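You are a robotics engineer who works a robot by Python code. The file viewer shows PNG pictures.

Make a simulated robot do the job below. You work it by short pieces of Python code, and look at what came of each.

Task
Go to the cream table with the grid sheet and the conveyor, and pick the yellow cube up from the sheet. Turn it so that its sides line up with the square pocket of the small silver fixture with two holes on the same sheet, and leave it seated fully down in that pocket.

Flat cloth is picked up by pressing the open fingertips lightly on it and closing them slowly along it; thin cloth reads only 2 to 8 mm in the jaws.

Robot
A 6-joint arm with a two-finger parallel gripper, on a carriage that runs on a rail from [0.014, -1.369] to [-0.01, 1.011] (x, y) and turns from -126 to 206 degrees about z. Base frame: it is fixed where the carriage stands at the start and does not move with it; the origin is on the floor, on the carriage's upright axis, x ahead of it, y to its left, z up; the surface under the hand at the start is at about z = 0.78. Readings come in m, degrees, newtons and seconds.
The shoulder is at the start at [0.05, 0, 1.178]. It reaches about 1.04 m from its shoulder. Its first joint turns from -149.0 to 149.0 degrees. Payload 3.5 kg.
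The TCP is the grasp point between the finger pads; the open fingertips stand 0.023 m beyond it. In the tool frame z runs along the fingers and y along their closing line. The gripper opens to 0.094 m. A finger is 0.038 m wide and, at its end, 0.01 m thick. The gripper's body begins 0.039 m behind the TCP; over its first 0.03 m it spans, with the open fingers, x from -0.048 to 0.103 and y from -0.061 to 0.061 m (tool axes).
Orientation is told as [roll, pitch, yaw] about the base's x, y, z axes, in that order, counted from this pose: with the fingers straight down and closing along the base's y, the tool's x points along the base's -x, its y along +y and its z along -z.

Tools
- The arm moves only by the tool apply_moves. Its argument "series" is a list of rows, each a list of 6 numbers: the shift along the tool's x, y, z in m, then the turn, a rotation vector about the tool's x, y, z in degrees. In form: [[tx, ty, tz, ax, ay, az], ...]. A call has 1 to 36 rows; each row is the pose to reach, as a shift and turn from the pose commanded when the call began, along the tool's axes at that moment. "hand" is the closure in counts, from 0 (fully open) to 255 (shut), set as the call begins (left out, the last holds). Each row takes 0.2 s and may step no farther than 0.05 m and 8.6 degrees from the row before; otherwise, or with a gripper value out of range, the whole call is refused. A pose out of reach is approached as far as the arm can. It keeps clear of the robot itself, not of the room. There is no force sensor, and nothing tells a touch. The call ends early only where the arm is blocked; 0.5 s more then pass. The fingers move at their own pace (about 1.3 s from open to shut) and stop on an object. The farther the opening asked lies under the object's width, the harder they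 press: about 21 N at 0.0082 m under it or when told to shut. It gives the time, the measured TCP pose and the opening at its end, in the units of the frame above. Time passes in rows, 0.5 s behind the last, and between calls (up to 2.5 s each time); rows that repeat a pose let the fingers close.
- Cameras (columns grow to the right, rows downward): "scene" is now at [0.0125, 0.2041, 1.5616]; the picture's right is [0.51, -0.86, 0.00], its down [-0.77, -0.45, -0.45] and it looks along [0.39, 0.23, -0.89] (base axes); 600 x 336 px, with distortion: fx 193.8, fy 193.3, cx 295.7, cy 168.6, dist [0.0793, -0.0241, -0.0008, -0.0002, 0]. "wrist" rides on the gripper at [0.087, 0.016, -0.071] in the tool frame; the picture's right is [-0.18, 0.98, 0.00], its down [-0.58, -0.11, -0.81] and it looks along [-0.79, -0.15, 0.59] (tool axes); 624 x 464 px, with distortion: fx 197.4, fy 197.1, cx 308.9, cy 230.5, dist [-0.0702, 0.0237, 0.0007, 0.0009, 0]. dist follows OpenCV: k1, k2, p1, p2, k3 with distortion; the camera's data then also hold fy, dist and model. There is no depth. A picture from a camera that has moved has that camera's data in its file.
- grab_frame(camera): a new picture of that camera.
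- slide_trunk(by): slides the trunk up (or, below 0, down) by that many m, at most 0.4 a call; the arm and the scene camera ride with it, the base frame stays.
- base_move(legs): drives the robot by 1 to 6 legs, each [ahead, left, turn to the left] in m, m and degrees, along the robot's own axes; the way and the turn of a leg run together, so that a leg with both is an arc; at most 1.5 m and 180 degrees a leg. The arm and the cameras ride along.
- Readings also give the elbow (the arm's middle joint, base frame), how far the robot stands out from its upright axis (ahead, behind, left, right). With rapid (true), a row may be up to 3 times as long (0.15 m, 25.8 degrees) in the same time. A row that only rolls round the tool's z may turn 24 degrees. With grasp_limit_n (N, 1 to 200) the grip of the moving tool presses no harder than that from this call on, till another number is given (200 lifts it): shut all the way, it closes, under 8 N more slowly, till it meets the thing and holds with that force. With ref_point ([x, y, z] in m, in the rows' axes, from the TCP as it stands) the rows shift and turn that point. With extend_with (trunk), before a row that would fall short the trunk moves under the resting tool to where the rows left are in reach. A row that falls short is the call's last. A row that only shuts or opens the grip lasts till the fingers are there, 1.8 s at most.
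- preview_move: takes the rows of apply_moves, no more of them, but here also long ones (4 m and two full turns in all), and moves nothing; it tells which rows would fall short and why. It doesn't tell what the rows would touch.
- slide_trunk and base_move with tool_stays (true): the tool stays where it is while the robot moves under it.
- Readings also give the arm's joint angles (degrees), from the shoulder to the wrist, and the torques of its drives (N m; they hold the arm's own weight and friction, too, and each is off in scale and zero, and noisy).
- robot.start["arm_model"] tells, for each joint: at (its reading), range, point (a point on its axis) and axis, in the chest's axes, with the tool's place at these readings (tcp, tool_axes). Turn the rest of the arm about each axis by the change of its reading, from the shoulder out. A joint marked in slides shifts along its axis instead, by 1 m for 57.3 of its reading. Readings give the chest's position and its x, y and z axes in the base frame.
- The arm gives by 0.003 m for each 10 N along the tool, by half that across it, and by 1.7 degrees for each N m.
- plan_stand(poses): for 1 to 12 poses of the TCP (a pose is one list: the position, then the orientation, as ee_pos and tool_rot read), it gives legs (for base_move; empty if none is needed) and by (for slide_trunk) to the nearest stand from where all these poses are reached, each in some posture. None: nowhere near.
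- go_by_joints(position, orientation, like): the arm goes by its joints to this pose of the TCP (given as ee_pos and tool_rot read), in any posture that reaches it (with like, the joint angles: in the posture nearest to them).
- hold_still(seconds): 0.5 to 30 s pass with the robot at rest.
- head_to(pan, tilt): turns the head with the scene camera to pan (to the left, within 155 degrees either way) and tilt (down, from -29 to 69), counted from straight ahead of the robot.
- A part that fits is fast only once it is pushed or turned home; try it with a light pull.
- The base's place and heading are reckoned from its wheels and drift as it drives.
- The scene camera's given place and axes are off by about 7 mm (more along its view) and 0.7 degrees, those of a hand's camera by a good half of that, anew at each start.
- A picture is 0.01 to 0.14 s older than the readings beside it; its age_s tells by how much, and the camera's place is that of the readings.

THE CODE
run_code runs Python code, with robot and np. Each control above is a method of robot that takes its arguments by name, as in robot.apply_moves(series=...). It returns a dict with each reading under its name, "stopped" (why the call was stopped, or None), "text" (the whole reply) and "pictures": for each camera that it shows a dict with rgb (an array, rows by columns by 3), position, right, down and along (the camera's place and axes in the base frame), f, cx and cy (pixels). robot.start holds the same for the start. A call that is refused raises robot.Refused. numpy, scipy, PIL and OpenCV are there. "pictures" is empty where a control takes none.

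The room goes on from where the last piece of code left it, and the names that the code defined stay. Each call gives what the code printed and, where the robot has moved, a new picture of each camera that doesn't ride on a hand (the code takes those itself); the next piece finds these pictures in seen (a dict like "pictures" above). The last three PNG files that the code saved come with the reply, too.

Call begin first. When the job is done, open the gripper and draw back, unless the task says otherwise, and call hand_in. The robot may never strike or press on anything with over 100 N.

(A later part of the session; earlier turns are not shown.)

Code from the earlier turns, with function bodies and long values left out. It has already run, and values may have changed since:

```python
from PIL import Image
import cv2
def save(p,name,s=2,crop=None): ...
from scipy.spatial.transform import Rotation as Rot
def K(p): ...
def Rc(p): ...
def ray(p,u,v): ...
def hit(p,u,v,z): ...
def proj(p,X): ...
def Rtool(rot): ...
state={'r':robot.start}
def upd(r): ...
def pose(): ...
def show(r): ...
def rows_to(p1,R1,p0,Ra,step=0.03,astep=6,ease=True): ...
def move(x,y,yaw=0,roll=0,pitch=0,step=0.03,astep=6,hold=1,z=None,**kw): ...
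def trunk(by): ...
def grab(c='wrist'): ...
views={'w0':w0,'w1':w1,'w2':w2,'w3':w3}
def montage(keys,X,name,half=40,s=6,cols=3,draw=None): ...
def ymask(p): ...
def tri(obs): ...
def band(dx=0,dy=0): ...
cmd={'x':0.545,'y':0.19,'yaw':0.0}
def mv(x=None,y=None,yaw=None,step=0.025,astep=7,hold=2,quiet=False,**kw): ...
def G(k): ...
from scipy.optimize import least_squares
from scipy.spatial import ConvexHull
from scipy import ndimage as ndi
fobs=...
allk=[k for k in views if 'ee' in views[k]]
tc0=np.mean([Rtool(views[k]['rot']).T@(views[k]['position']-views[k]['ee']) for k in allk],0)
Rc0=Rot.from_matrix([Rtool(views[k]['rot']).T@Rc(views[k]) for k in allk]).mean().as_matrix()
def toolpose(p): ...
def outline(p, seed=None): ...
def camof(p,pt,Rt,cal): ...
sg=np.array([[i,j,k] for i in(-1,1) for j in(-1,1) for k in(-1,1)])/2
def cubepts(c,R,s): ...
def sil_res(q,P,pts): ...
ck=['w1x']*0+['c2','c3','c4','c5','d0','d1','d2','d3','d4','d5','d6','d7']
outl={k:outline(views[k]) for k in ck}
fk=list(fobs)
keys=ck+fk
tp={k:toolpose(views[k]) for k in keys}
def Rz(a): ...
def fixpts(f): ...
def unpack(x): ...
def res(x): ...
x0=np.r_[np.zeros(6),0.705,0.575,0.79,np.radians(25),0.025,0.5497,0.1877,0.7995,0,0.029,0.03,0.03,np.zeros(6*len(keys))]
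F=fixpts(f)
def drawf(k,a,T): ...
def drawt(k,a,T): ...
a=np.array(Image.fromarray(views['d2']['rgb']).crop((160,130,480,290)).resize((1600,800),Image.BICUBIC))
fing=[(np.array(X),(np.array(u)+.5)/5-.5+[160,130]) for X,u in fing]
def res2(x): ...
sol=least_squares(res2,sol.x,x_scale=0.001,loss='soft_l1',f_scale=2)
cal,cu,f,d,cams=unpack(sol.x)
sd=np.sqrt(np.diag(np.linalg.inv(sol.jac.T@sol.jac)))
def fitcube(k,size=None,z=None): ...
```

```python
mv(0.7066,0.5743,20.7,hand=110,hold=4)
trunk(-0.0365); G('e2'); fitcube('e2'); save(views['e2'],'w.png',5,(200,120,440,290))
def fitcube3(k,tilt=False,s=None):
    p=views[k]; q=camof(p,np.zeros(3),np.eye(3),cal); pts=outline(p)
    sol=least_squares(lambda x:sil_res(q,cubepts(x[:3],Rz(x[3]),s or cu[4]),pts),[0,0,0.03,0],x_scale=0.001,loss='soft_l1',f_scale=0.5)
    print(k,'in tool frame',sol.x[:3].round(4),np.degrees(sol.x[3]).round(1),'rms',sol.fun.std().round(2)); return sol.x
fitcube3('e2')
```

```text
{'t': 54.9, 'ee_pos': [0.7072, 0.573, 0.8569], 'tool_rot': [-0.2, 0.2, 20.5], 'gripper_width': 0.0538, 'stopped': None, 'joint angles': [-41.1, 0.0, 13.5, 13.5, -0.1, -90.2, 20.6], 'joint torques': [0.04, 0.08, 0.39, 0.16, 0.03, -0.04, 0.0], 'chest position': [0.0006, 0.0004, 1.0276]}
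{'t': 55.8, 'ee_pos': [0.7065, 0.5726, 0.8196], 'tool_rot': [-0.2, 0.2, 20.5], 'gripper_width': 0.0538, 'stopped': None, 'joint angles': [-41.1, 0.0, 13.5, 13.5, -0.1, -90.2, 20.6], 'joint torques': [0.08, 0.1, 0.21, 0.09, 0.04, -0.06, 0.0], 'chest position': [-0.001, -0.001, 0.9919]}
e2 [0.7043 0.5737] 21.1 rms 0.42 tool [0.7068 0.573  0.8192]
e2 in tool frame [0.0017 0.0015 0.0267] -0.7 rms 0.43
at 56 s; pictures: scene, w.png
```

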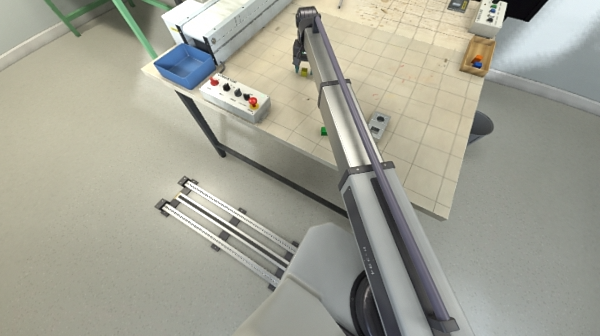

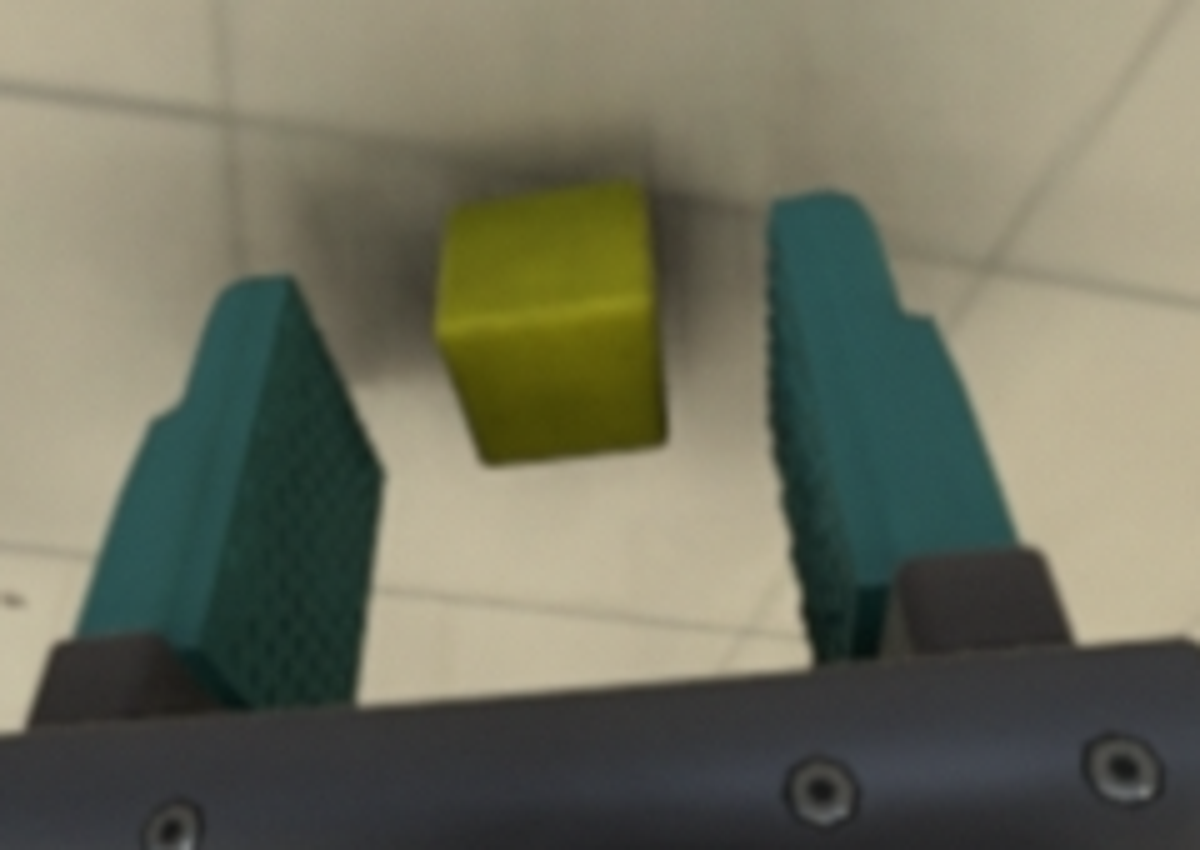

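```python
mv(cmd['x']-0.0018,cmd['y']+0.0008,21.0)
mv(hand=255,grasp_limit_n=12,hold=9)
G('g0'); save(views['g0'],'w.png',5,(200,120,440,290)); fitcube3('g0')
```

```text
{'t': 56.5, 'ee_pos': [0.7067, 0.5728, 0.8188], 'tool_rot': [-0.2, 0.0, 21.1], 'gripper_width': 0.0538, 'stopped': None, 'joint angles': [-41.2, 0.0, 13.5, 13.5, -0.1, -90.2, 20.2], 'joint torques': [-0.07, 0.11, 0.18, 0.03, 0.03, -0.05, -0.01], 'chest position': [0.0003, 0.0006, 0.9926]}
{'t': 60.3, 'ee_pos': [0.7067, 0.5727, 0.8189], 'tool_rot': [-0.2, 0.1, 21.1], 'gripper_width': 0.0251, 'stopped': None, 'joint angles': [-41.2, 0.0, 13.5, 13.5, -0.1, -90.2, 20.2], 'joint torques': [-0.07, 0.02, 0.01, 0.03, -0.01, -0.05, 0.0], 'chest position': [0.0003, 0.0006, 0.9926]}
g0 in tool frame [-0.0006 -0.0001  0.0282] 0.9 rms 0.37
at 60 s; pictures: scene, w.png
```

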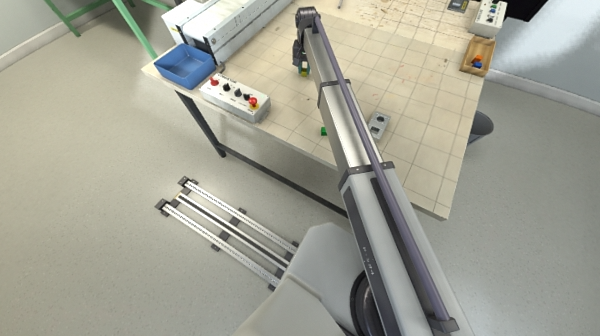

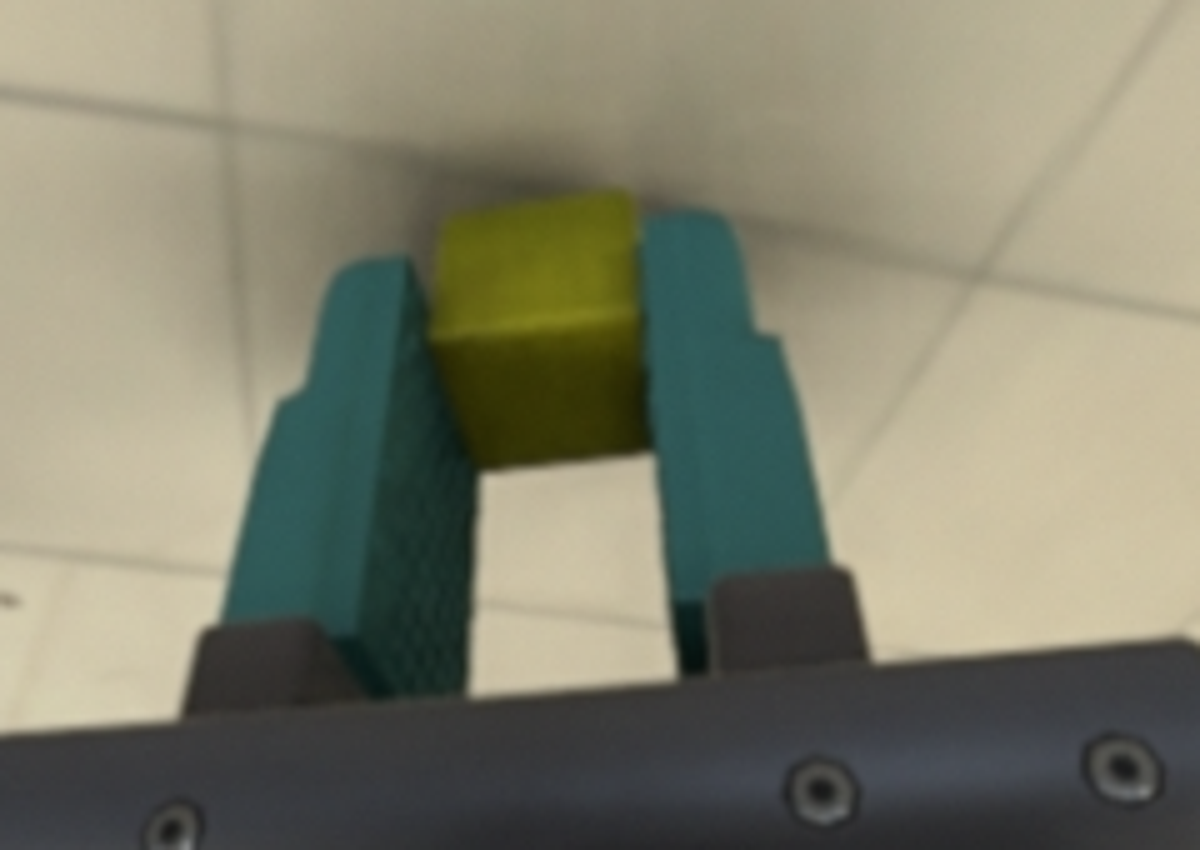

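```python
trunk(0.09); G('g1'); x=fitcube3('g1')
assert state['r']['gripper_width']>0.022 and abs(x[2]-0.028)<0.004
mv(0.5502,0.1871,0.0,step=0.02,hold=3); G('g2'); fitcube3('g2')
save(views['g2'],'w.png',4,(170,70,470,290))
```

```text
{'t': 61.9, 'ee_pos': [0.706, 0.5734, 0.9084], 'tool_rot': [-0.2, 0.1, 21.1], 'gripper_width': 0.0251, 'stopped': None, 'joint angles': [-41.2, 0.0, 13.5, 13.5, -0.1, -90.2, 20.2], 'joint torques': [0.03, 0.08, 0.0, -0.07, 0.03, -0.06, 0.0], 'chest position': [-0.0002, -0.0002, 1.0818]}
g1 in tool frame [-0.0006 -0.0002  0.0281] 1.2 rms 0.35
{'t': 67.0, 'ee_pos': [0.5512, 0.1844, 0.9095], 'tool_rot': [0.2, -0.1, 0.2], 'gripper_width': 0.0251, 'stopped': None, 'joint angles': [-20.3, 0.0, 3.8, 3.8, 0.0, -89.9, 20.1], 'joint torques': [-0.06, 0.08, 0.12, 0.01, 0.05, -0.03, 0.0], 'chest position': [-0.0002, -0.0002, 1.0822]}
g2 in tool frame [0.0005 0.0001 0.0263] 0.2 rms 0.45
at 67 s; pictures: scene, w.png
```

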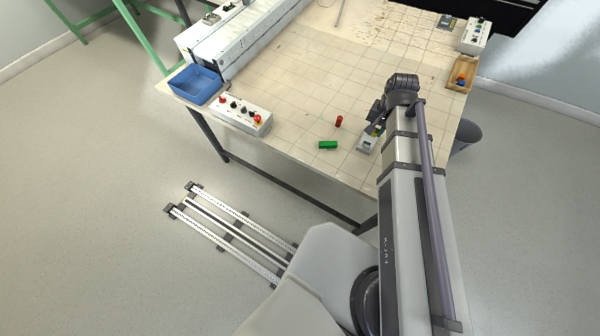

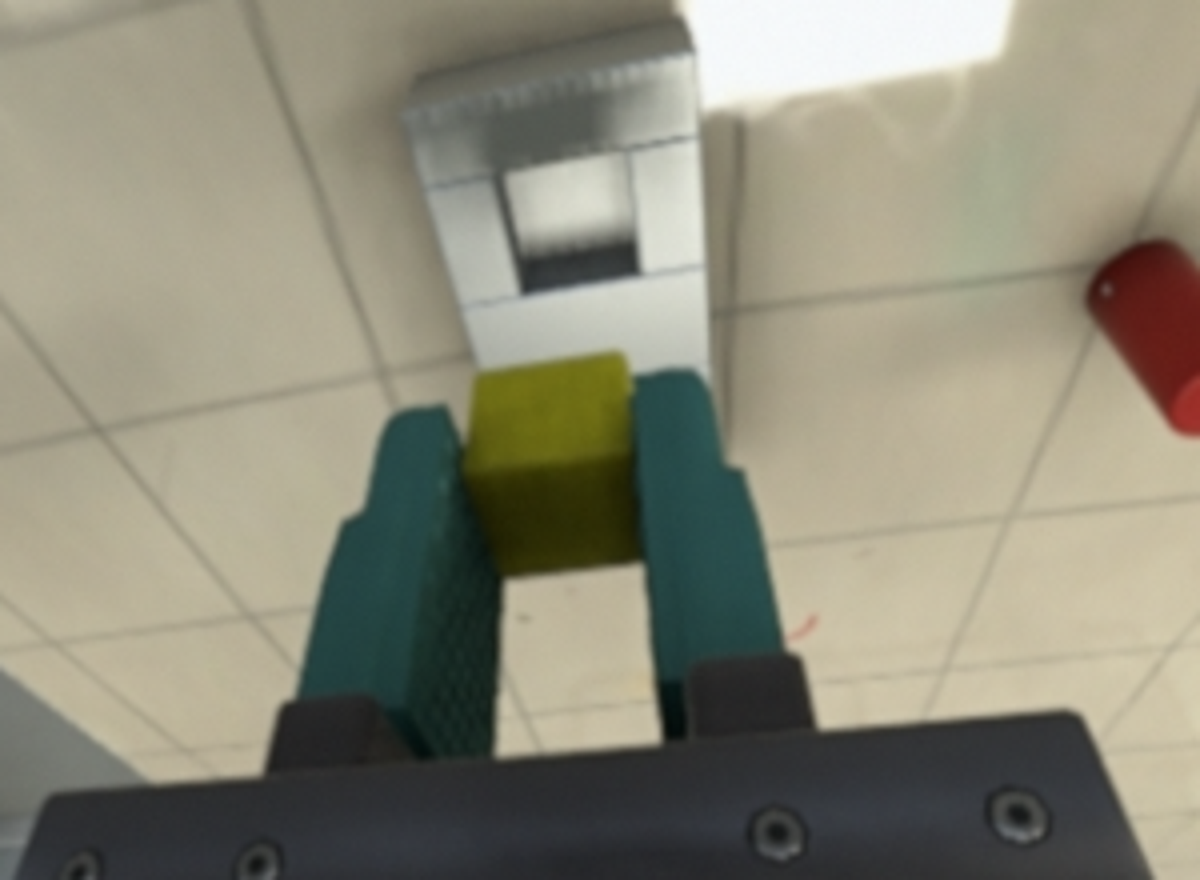

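```python
trunk(-0.047); G('g3'); fitcube3('g3')
def overlay(k,name,crop=(230,90,400,260),s=7,q=None,cube=None):
    p=views[k]; q=q or camof(p,*toolpose(p),cal); F=fixpts(f)
    a=np.array(Image.fromarray(p['rgb']).crop(crop).resize(((crop[2]-crop[0])*s,(crop[3]-crop[1])*s),Image.BICUBIC))
    for n in F:
        u,v=(proj(q,F[n])[0]-crop[:2]+.5)*s-.5; cv2.circle(a,(int(round(u)),int(round(v))),3,(255,0,0),-1); print(n,round(u),round(v),end='; ')
    print(toolpose(p)[0].round(4))
    Image.fromarray(a).save(name)
overlay('g2','a.png',(230,70,400,240)); overlay('g3','b.png')
```

```text
{'t': 68.0, 'ee_pos': [0.5496, 0.1849, 0.8615], 'tool_rot': [0.2, -0.1, 0.2], 'gripper_width': 0.0251, 'stopped': None, 'joint angles': [-20.3, 0.0, 3.8, 3.8, 0.0, -89.9, 20.1], 'joint torques': [0.13, 0.08, -0.13, -0.08, 0.06, -0.07, -0.01], 'chest position': [0.0005, 0.0004, 1.0347]}
g3 in tool frame [-0.0004 -0.      0.0277] -1.1 rms 0.48
A 440 299; B 673 254; C 698 475; D 491 511; OA 280 191; OB 796 82; [0.551  0.1848 0.9092]
A 420 379; B 702 330; C 727 564; D 483 600; OA 223 262; OB 857 142; [0.5498 0.1847 0.8619]
at 68 s; pictures: scene, a.png, b.png
```

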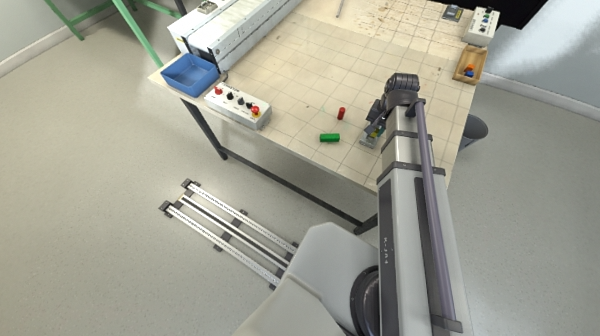

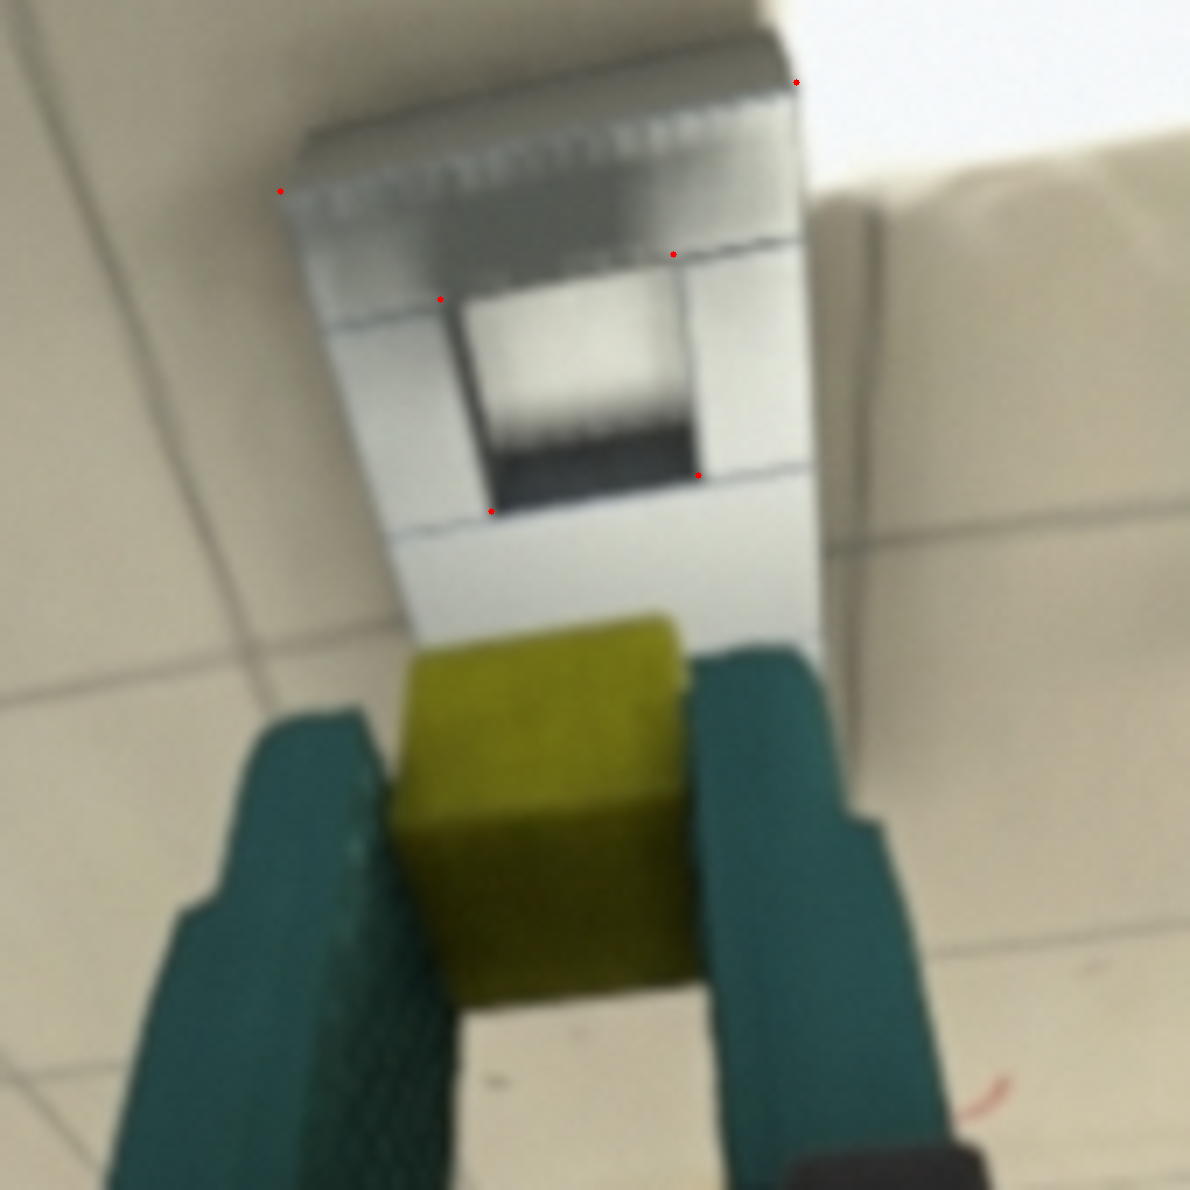

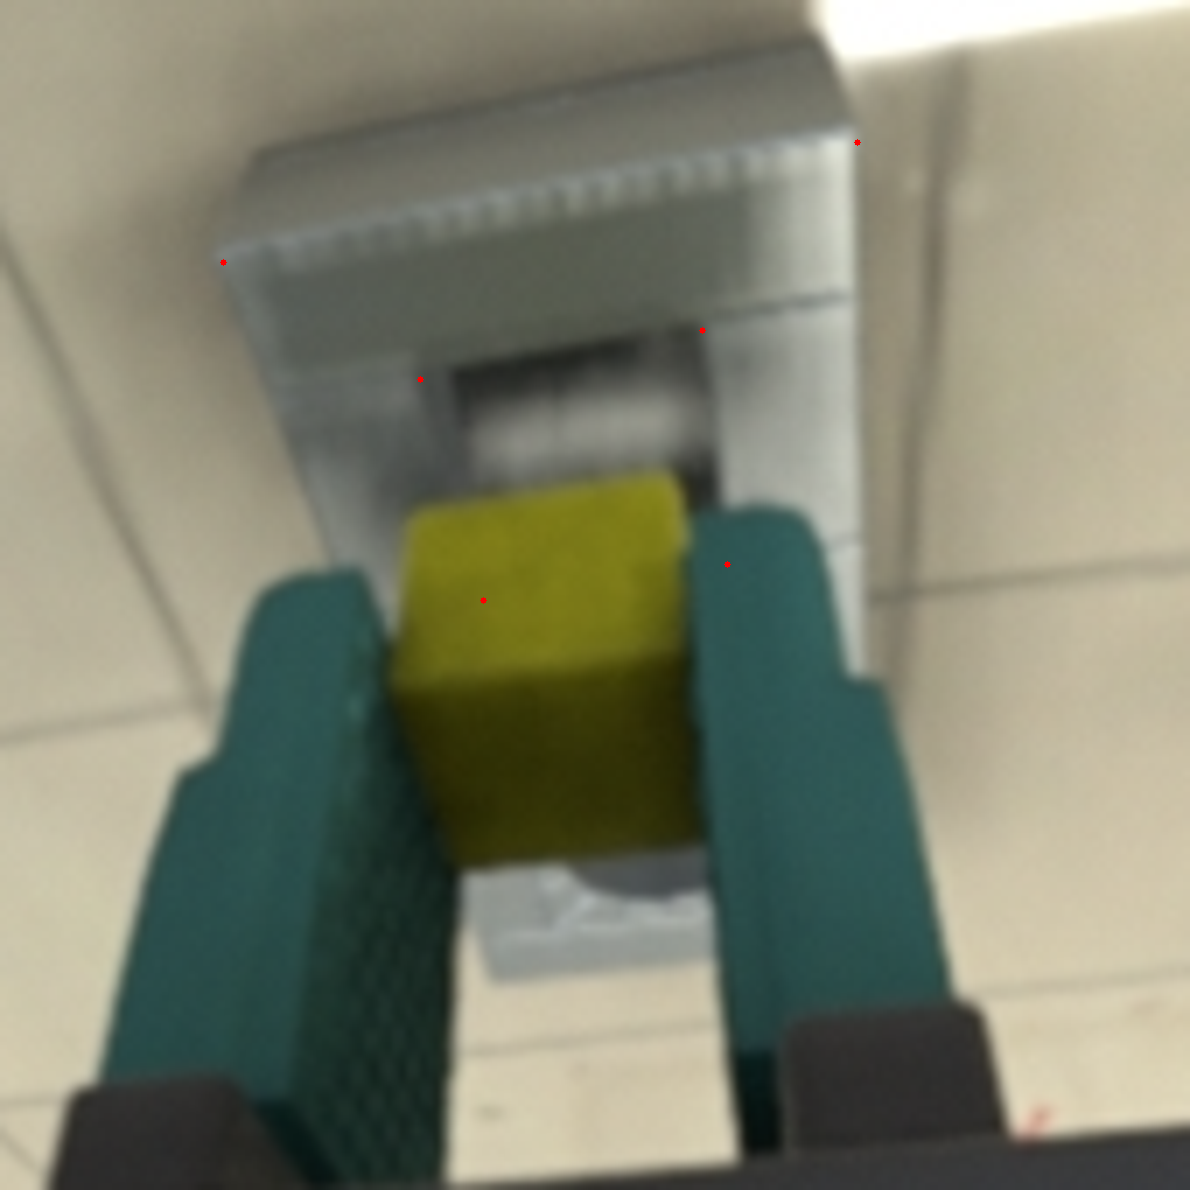

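```python
mv(cmd['x']-0.0007,cmd['y']+0.0023,-0.1,hold=3); G('g4')
trunk(-0.014); G('g5'); fitcube3('g5')
overlay('g4','a.png');overlay('g5','b.png')
```

```text
{'t': 68.8, 'ee_pos': [0.5502, 0.1869, 0.8627], 'tool_rot': [0.2, -0.1, 0.2], 'gripper_width': 0.0251, 'stopped': None, 'joint angles': [-20.5, 0.0, 3.8, 3.8, 0.0, -89.9, 20.3], 'joint torques': [0.09, 0.07, 0.31, 0.03, 0.04, -0.05, 0.0], 'chest position': [-0.0013, -0.0004, 1.036]}
{'t': 69.5, 'ee_pos': [0.5503, 0.1866, 0.8497], 'tool_rot': [0.2, -0.1, 0.2], 'gripper_width': 0.0251, 'stopped': None, 'joint angles': [-20.5, 0.0, 3.8, 3.8, 0.0, -89.9, 20.3], 'joint torques': [0.01, 0.09, -0.11, -0.1, 0.03, -0.07, 0.0], 'chest position': [-0.001, -0.0005, 1.0213]}
g5 in tool frame [-0.0003  0.      0.0275] -0.2 rms 0.63
A 397 378; B 678 329; C 706 562; D 463 598; OA 199 261; OB 829 141; [0.55   0.1871 0.8624]
A 387 451; B 685 401; C 714 636; D 458 673; OA 175 332; OB 848 207; [0.5502 0.187  0.8495]
at 70 s; pictures: scene, a.png, b.png
```

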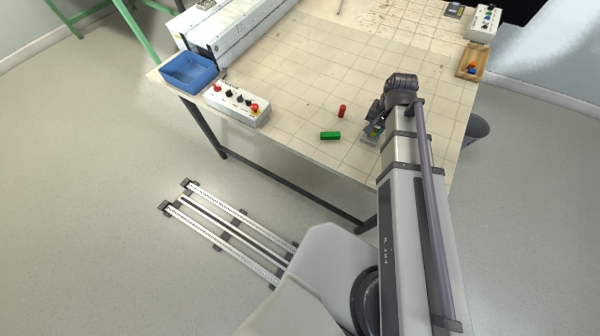

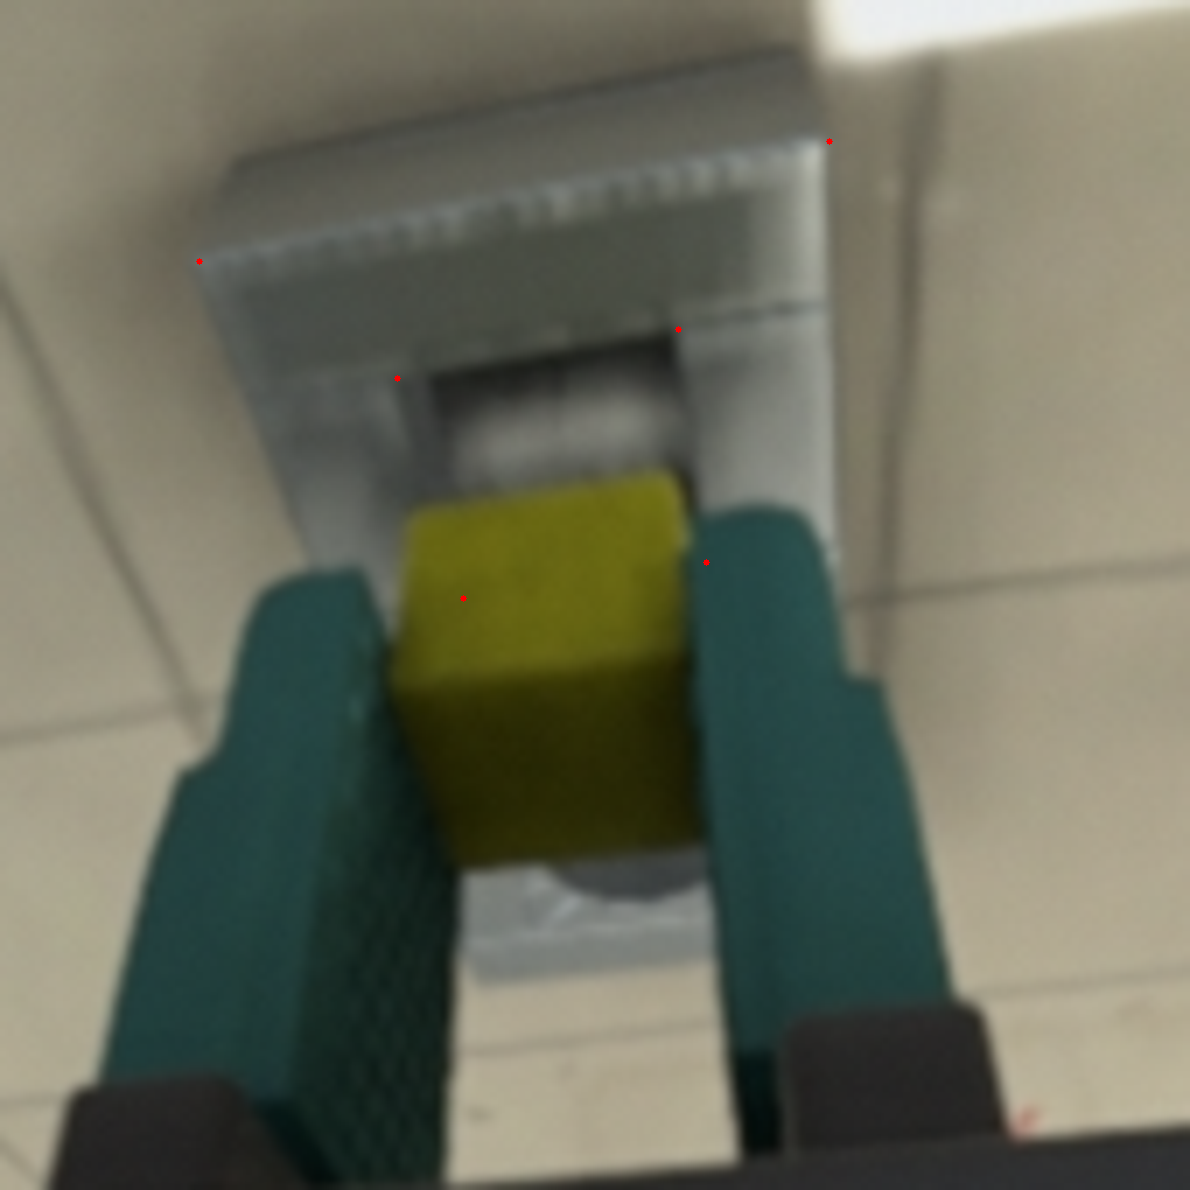

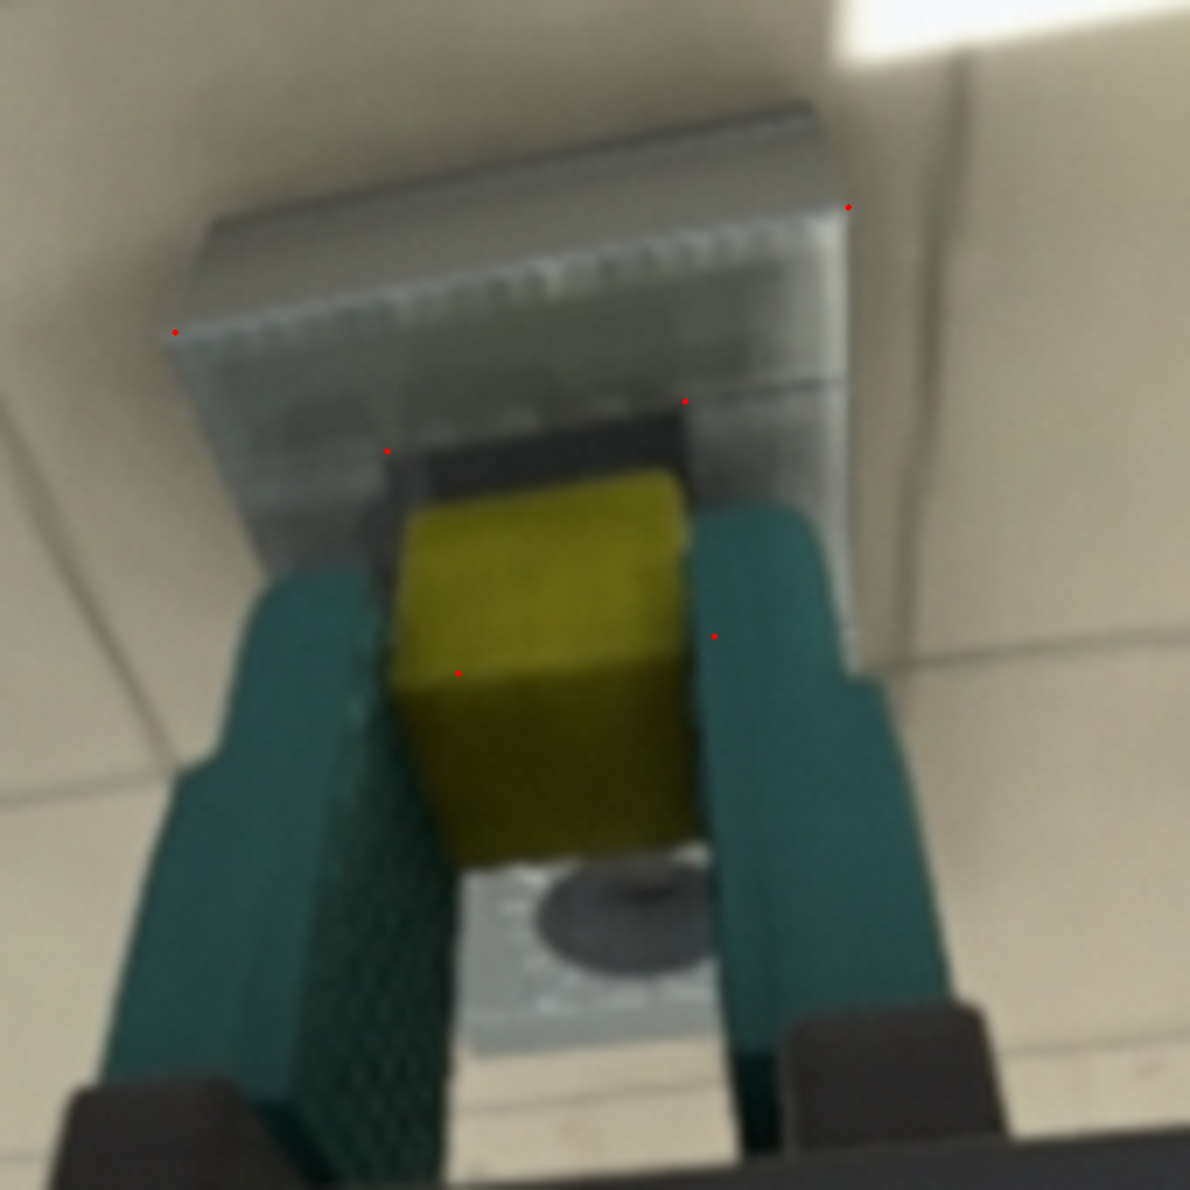

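```python
trunk(-0.010); G('g6'); fitcube3('g6'); overlay('g6','a.png')
```

```text
{'t': 70.3, 'ee_pos': [0.5502, 0.1873, 0.8383], 'tool_rot': [0.2, -0.1, 0.2], 'gripper_width': 0.0251, 'stopped': None, 'joint angles': [-20.5, 0.0, 3.8, 3.8, 0.0, -89.9, 20.3], 'joint torques': [0.11, 0.08, -0.21, -0.18, 0.03, -0.04, 0.0], 'chest position': [-0.0001, 0.0002, 1.01]}
g6 in tool frame [0.0011 0.0001 0.0272] 1.8 rms 0.48
A 372 524; B 687 473; C 716 709; D 448 745; OA 146 403; OB 861 276; [0.5503 0.1875 0.8382]
at 70 s; pictures: scene, a.png
```

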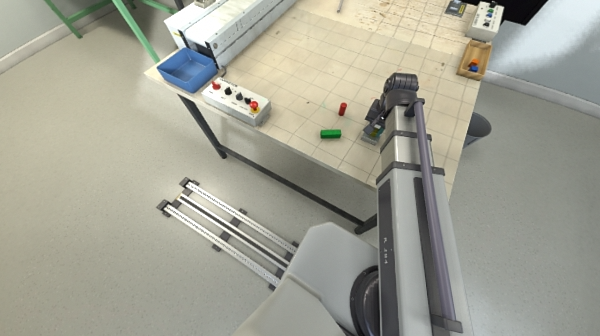

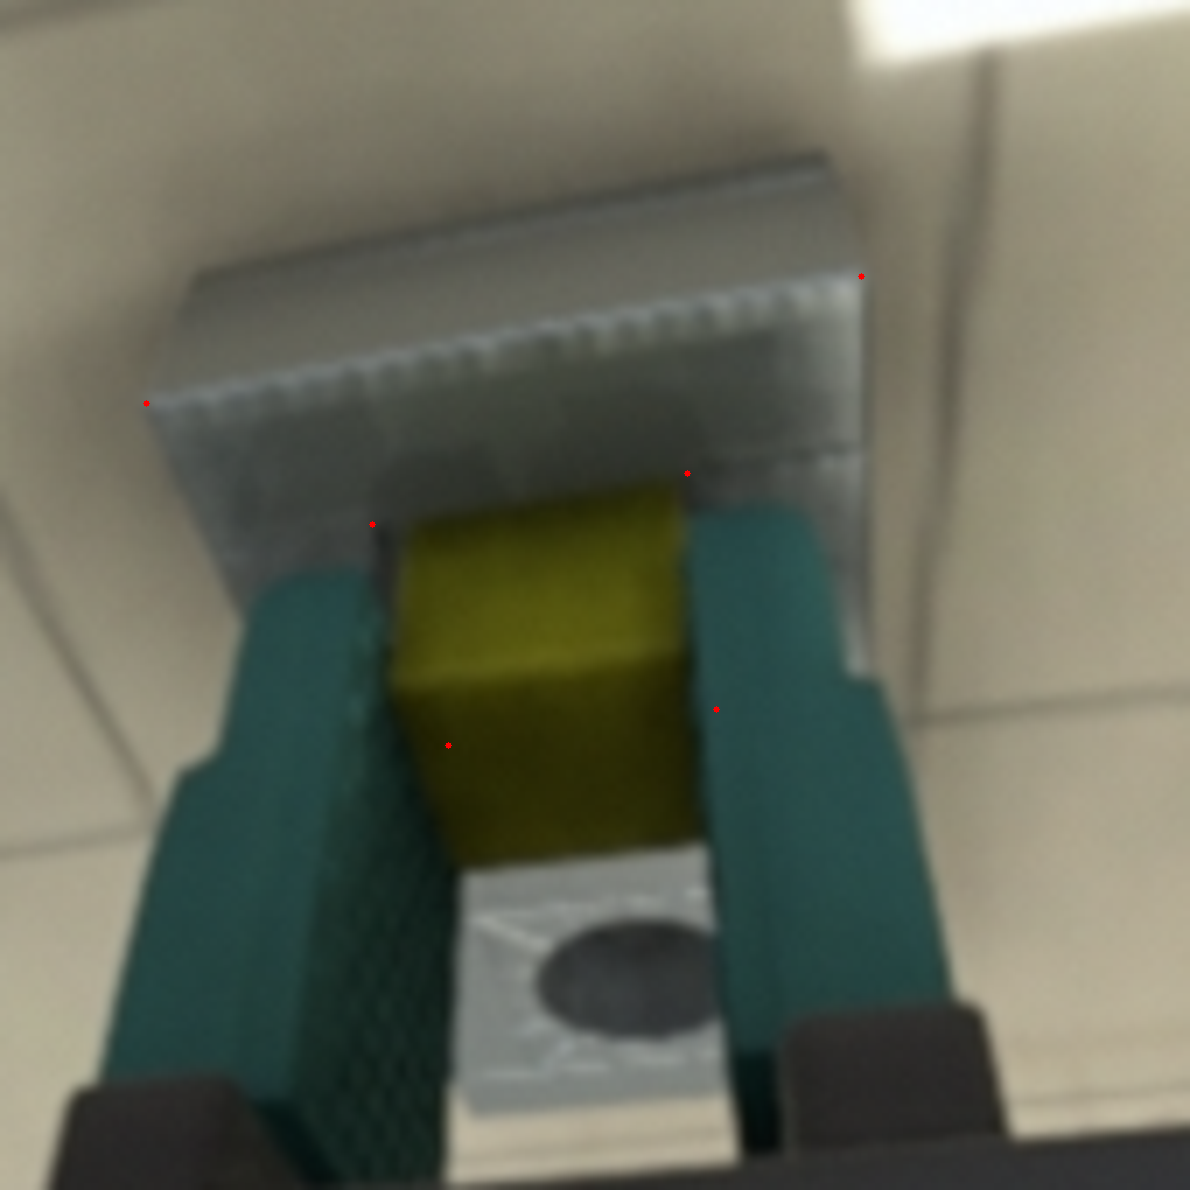

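```python
trunk(-0.0108); G('g7'); overlay('g7','a.png')
```

```text
{'t': 71.0, 'ee_pos': [0.5484, 0.1879, 0.8285], 'tool_rot': [0.2, -0.1, 0.2], 'gripper_width': 0.0251, 'stopped': None, 'joint angles': [-20.5, 0.0, 3.8, 3.8, 0.0, -89.9, 20.3], 'joint torques': [0.04, 0.09, -0.24, -0.11, 0.0, -0.07, 0.0], 'chest position': [-0.0005, 0.0005, 0.9997]}
A 364 610; B 694 561; C 723 793; D 445 827; OA 126 491; OB 879 364; [0.5491 0.1877 0.8277]
at 71 s; pictures: scene, a.png
```

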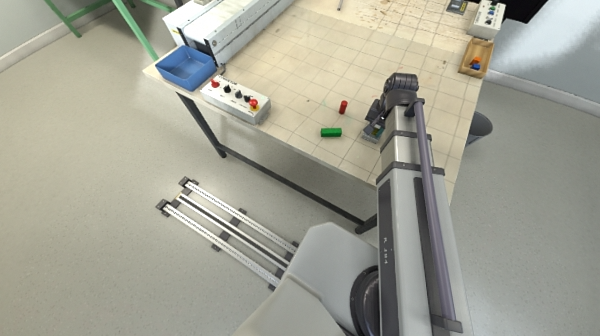

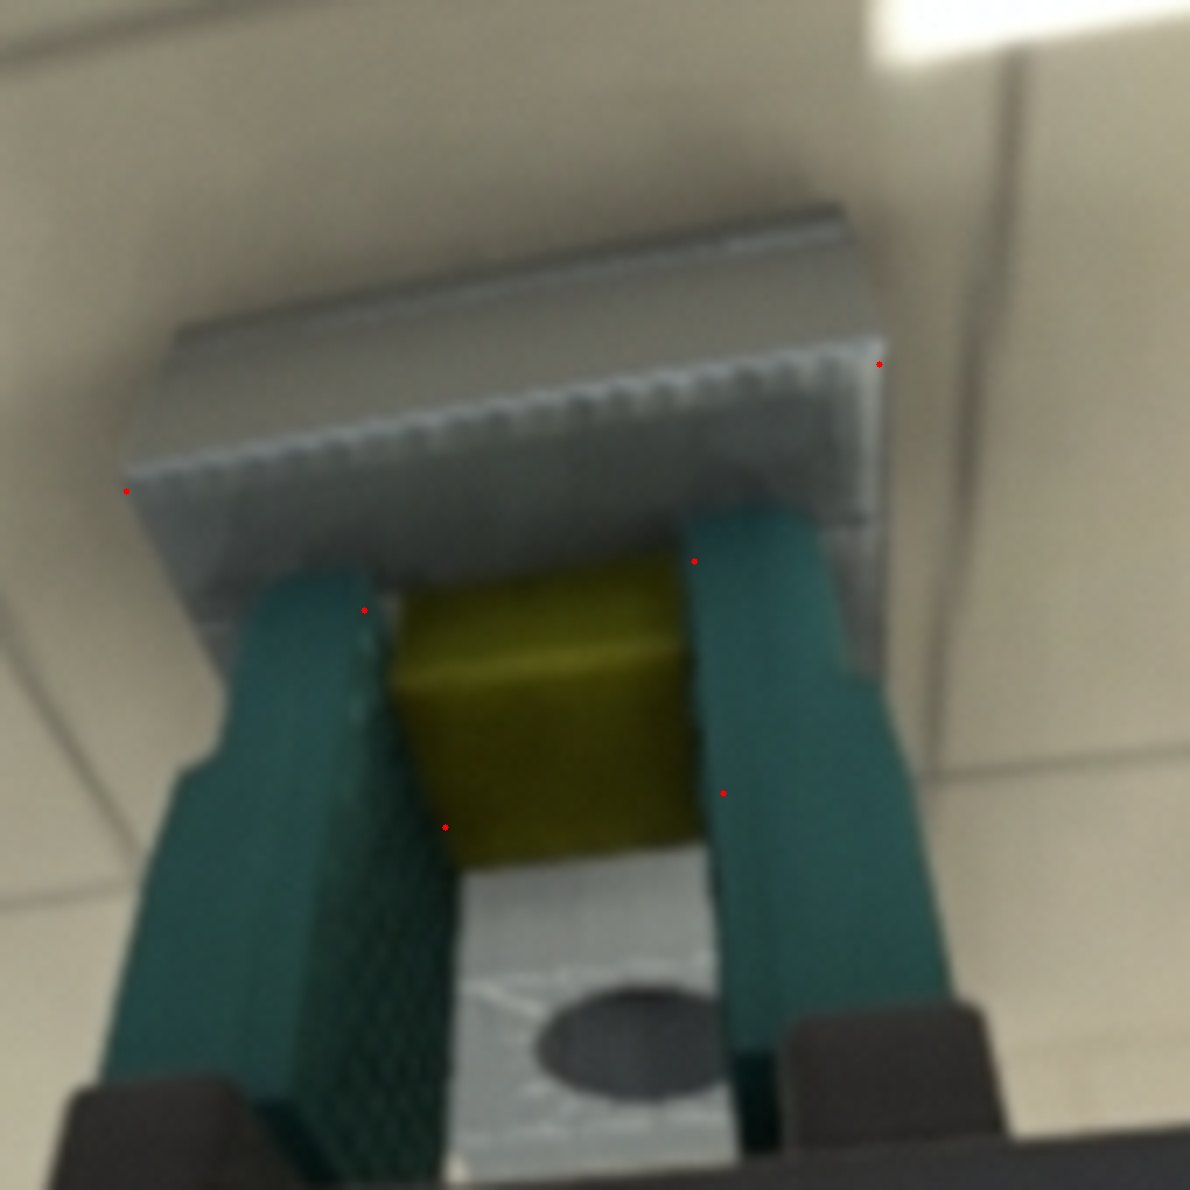

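```python
trunk(-0.0015); G('g8')
mv(hand=150,hold=6); G('g9'); overlay('g8','a.png'); overlay('g9','b.png')
```

```text
{'t': 71.5, 'ee_pos': [0.5507, 0.1879, 0.8275], 'tool_rot': [0.1, 0.0, 0.2], 'gripper_width': 0.0251, 'stopped': None, 'joint angles': [-20.5, 0.0, 3.8, 3.8, 0.0, -90.0, 20.4], 'joint torques': [-0.24, 0.08, -1.84, -1.16, -0.13, 0.02, 0.03], 'chest position': [-0.0009, -0.001, 0.9982]}
{'t': 72.7, 'ee_pos': [0.5487, 0.1877, 0.8267], 'tool_rot': [0.0, 0.0, 0.0], 'gripper_width': 0.039, 'stopped': 'stopped in row 2: the arm was blocked; the commanded pose is now the measured one', 'joint angles': [-20.6, 0.0, 3.8, 3.8, 0.0, -90.0, 20.7], 'joint torques': [0.27, 0.08, -0.32, -0.26, -0.11, -0.08, 0.03], 'chest position': [-0.0011, -0.001, 0.9981]}
!!! t: 72.7
ee_pos: [0.5487, 0.1877, 0.8267]
tool_rot: [0.0, 0.0, 0.0]
gripper_width: 0.039
joint angles: [-20.6, 0.0, 3.8, 3.8, 0.0, -90.0, 20.7]
joint torques: [0.27, 0.08, -0.32, -0.26, -0.11, -0.08, 0.03]
elbow: [0.4553, 0.1505, 1.0]
joints allow a turn about the tool's z of: [150.0, -190.0]
trunk travel left (down, up): [-0.524, 0.446]
robot x, y, heading: [-0.0002, -0.0004, -0.3]
stands out: [0.597, 0.219, 1.223, 1.58]
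chest position: [-0.0011, -0.001, 0.9981]
chest axes: [[1.0, 0.0, 0.0006], [0.0, 1.0, 0.0002], [-0.0006, -0.0002, 1.0]]
head pan, tilt: [30.6, 63.0]
stopped in row 2: the arm was blocked; the commanded pose is now the measured one
Traceback (most recent call last):
  File "code26", line 3, in <module>
    mv(hand=150,hold=6); G('g9'); overlay('g8','a.png'); overlay('g9','b.png')
    ~~^^^^^^^^^^^^^^^^^
  File "code14", line 12, in mv
    if 'out of reach' in r['text'] or r['stopped']: print('!!!',r['text']); raise RuntimeError('short')
                                                                            ^^^^^^^^^^^^^^^^^^^^^^^^^^^
RuntimeError: short
at 73 s; pictures: scene
```

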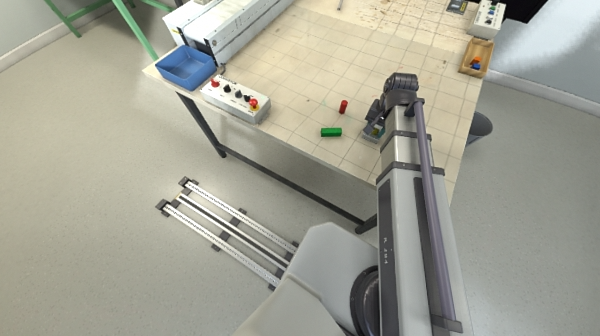

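```python
G('g9')
trunk(0.03); G('h0')
overlay('g8','a.png',s=5); overlay('g9','b.png',s=5); overlay('h0','c.png')
```

```text
{'t': 73.5, 'ee_pos': [0.5486, 0.1868, 0.8567], 'tool_rot': [0.0, 0.0, 0.0], 'gripper_width': 0.039, 'stopped': None, 'joint angles': [-20.6, 0.0, 3.8, 3.8, 0.0, -90.0, 20.7], 'joint torques': [0.05, 0.08, 0.36, 0.14, 0.09, -0.01, 0.0], 'chest position': [0.0002, -0.0005, 1.03]}
A 259 437; B 496 401; C 517 567; D 317 592; OA 88 350; OB 629 259; [0.5496 0.1877 0.827 ]
A 260 440; B 496 404; C 518 570; D 318 595; OA 89 355; OB 628 263; [0.5491 0.1877 0.8269]
A 400 414; B 686 364; C 715 596; D 468 633; OA 198 298; OB 841 175; [0.5492 0.1867 0.8573]
at 74 s; pictures: scene, a.png, b.png, c.png
```

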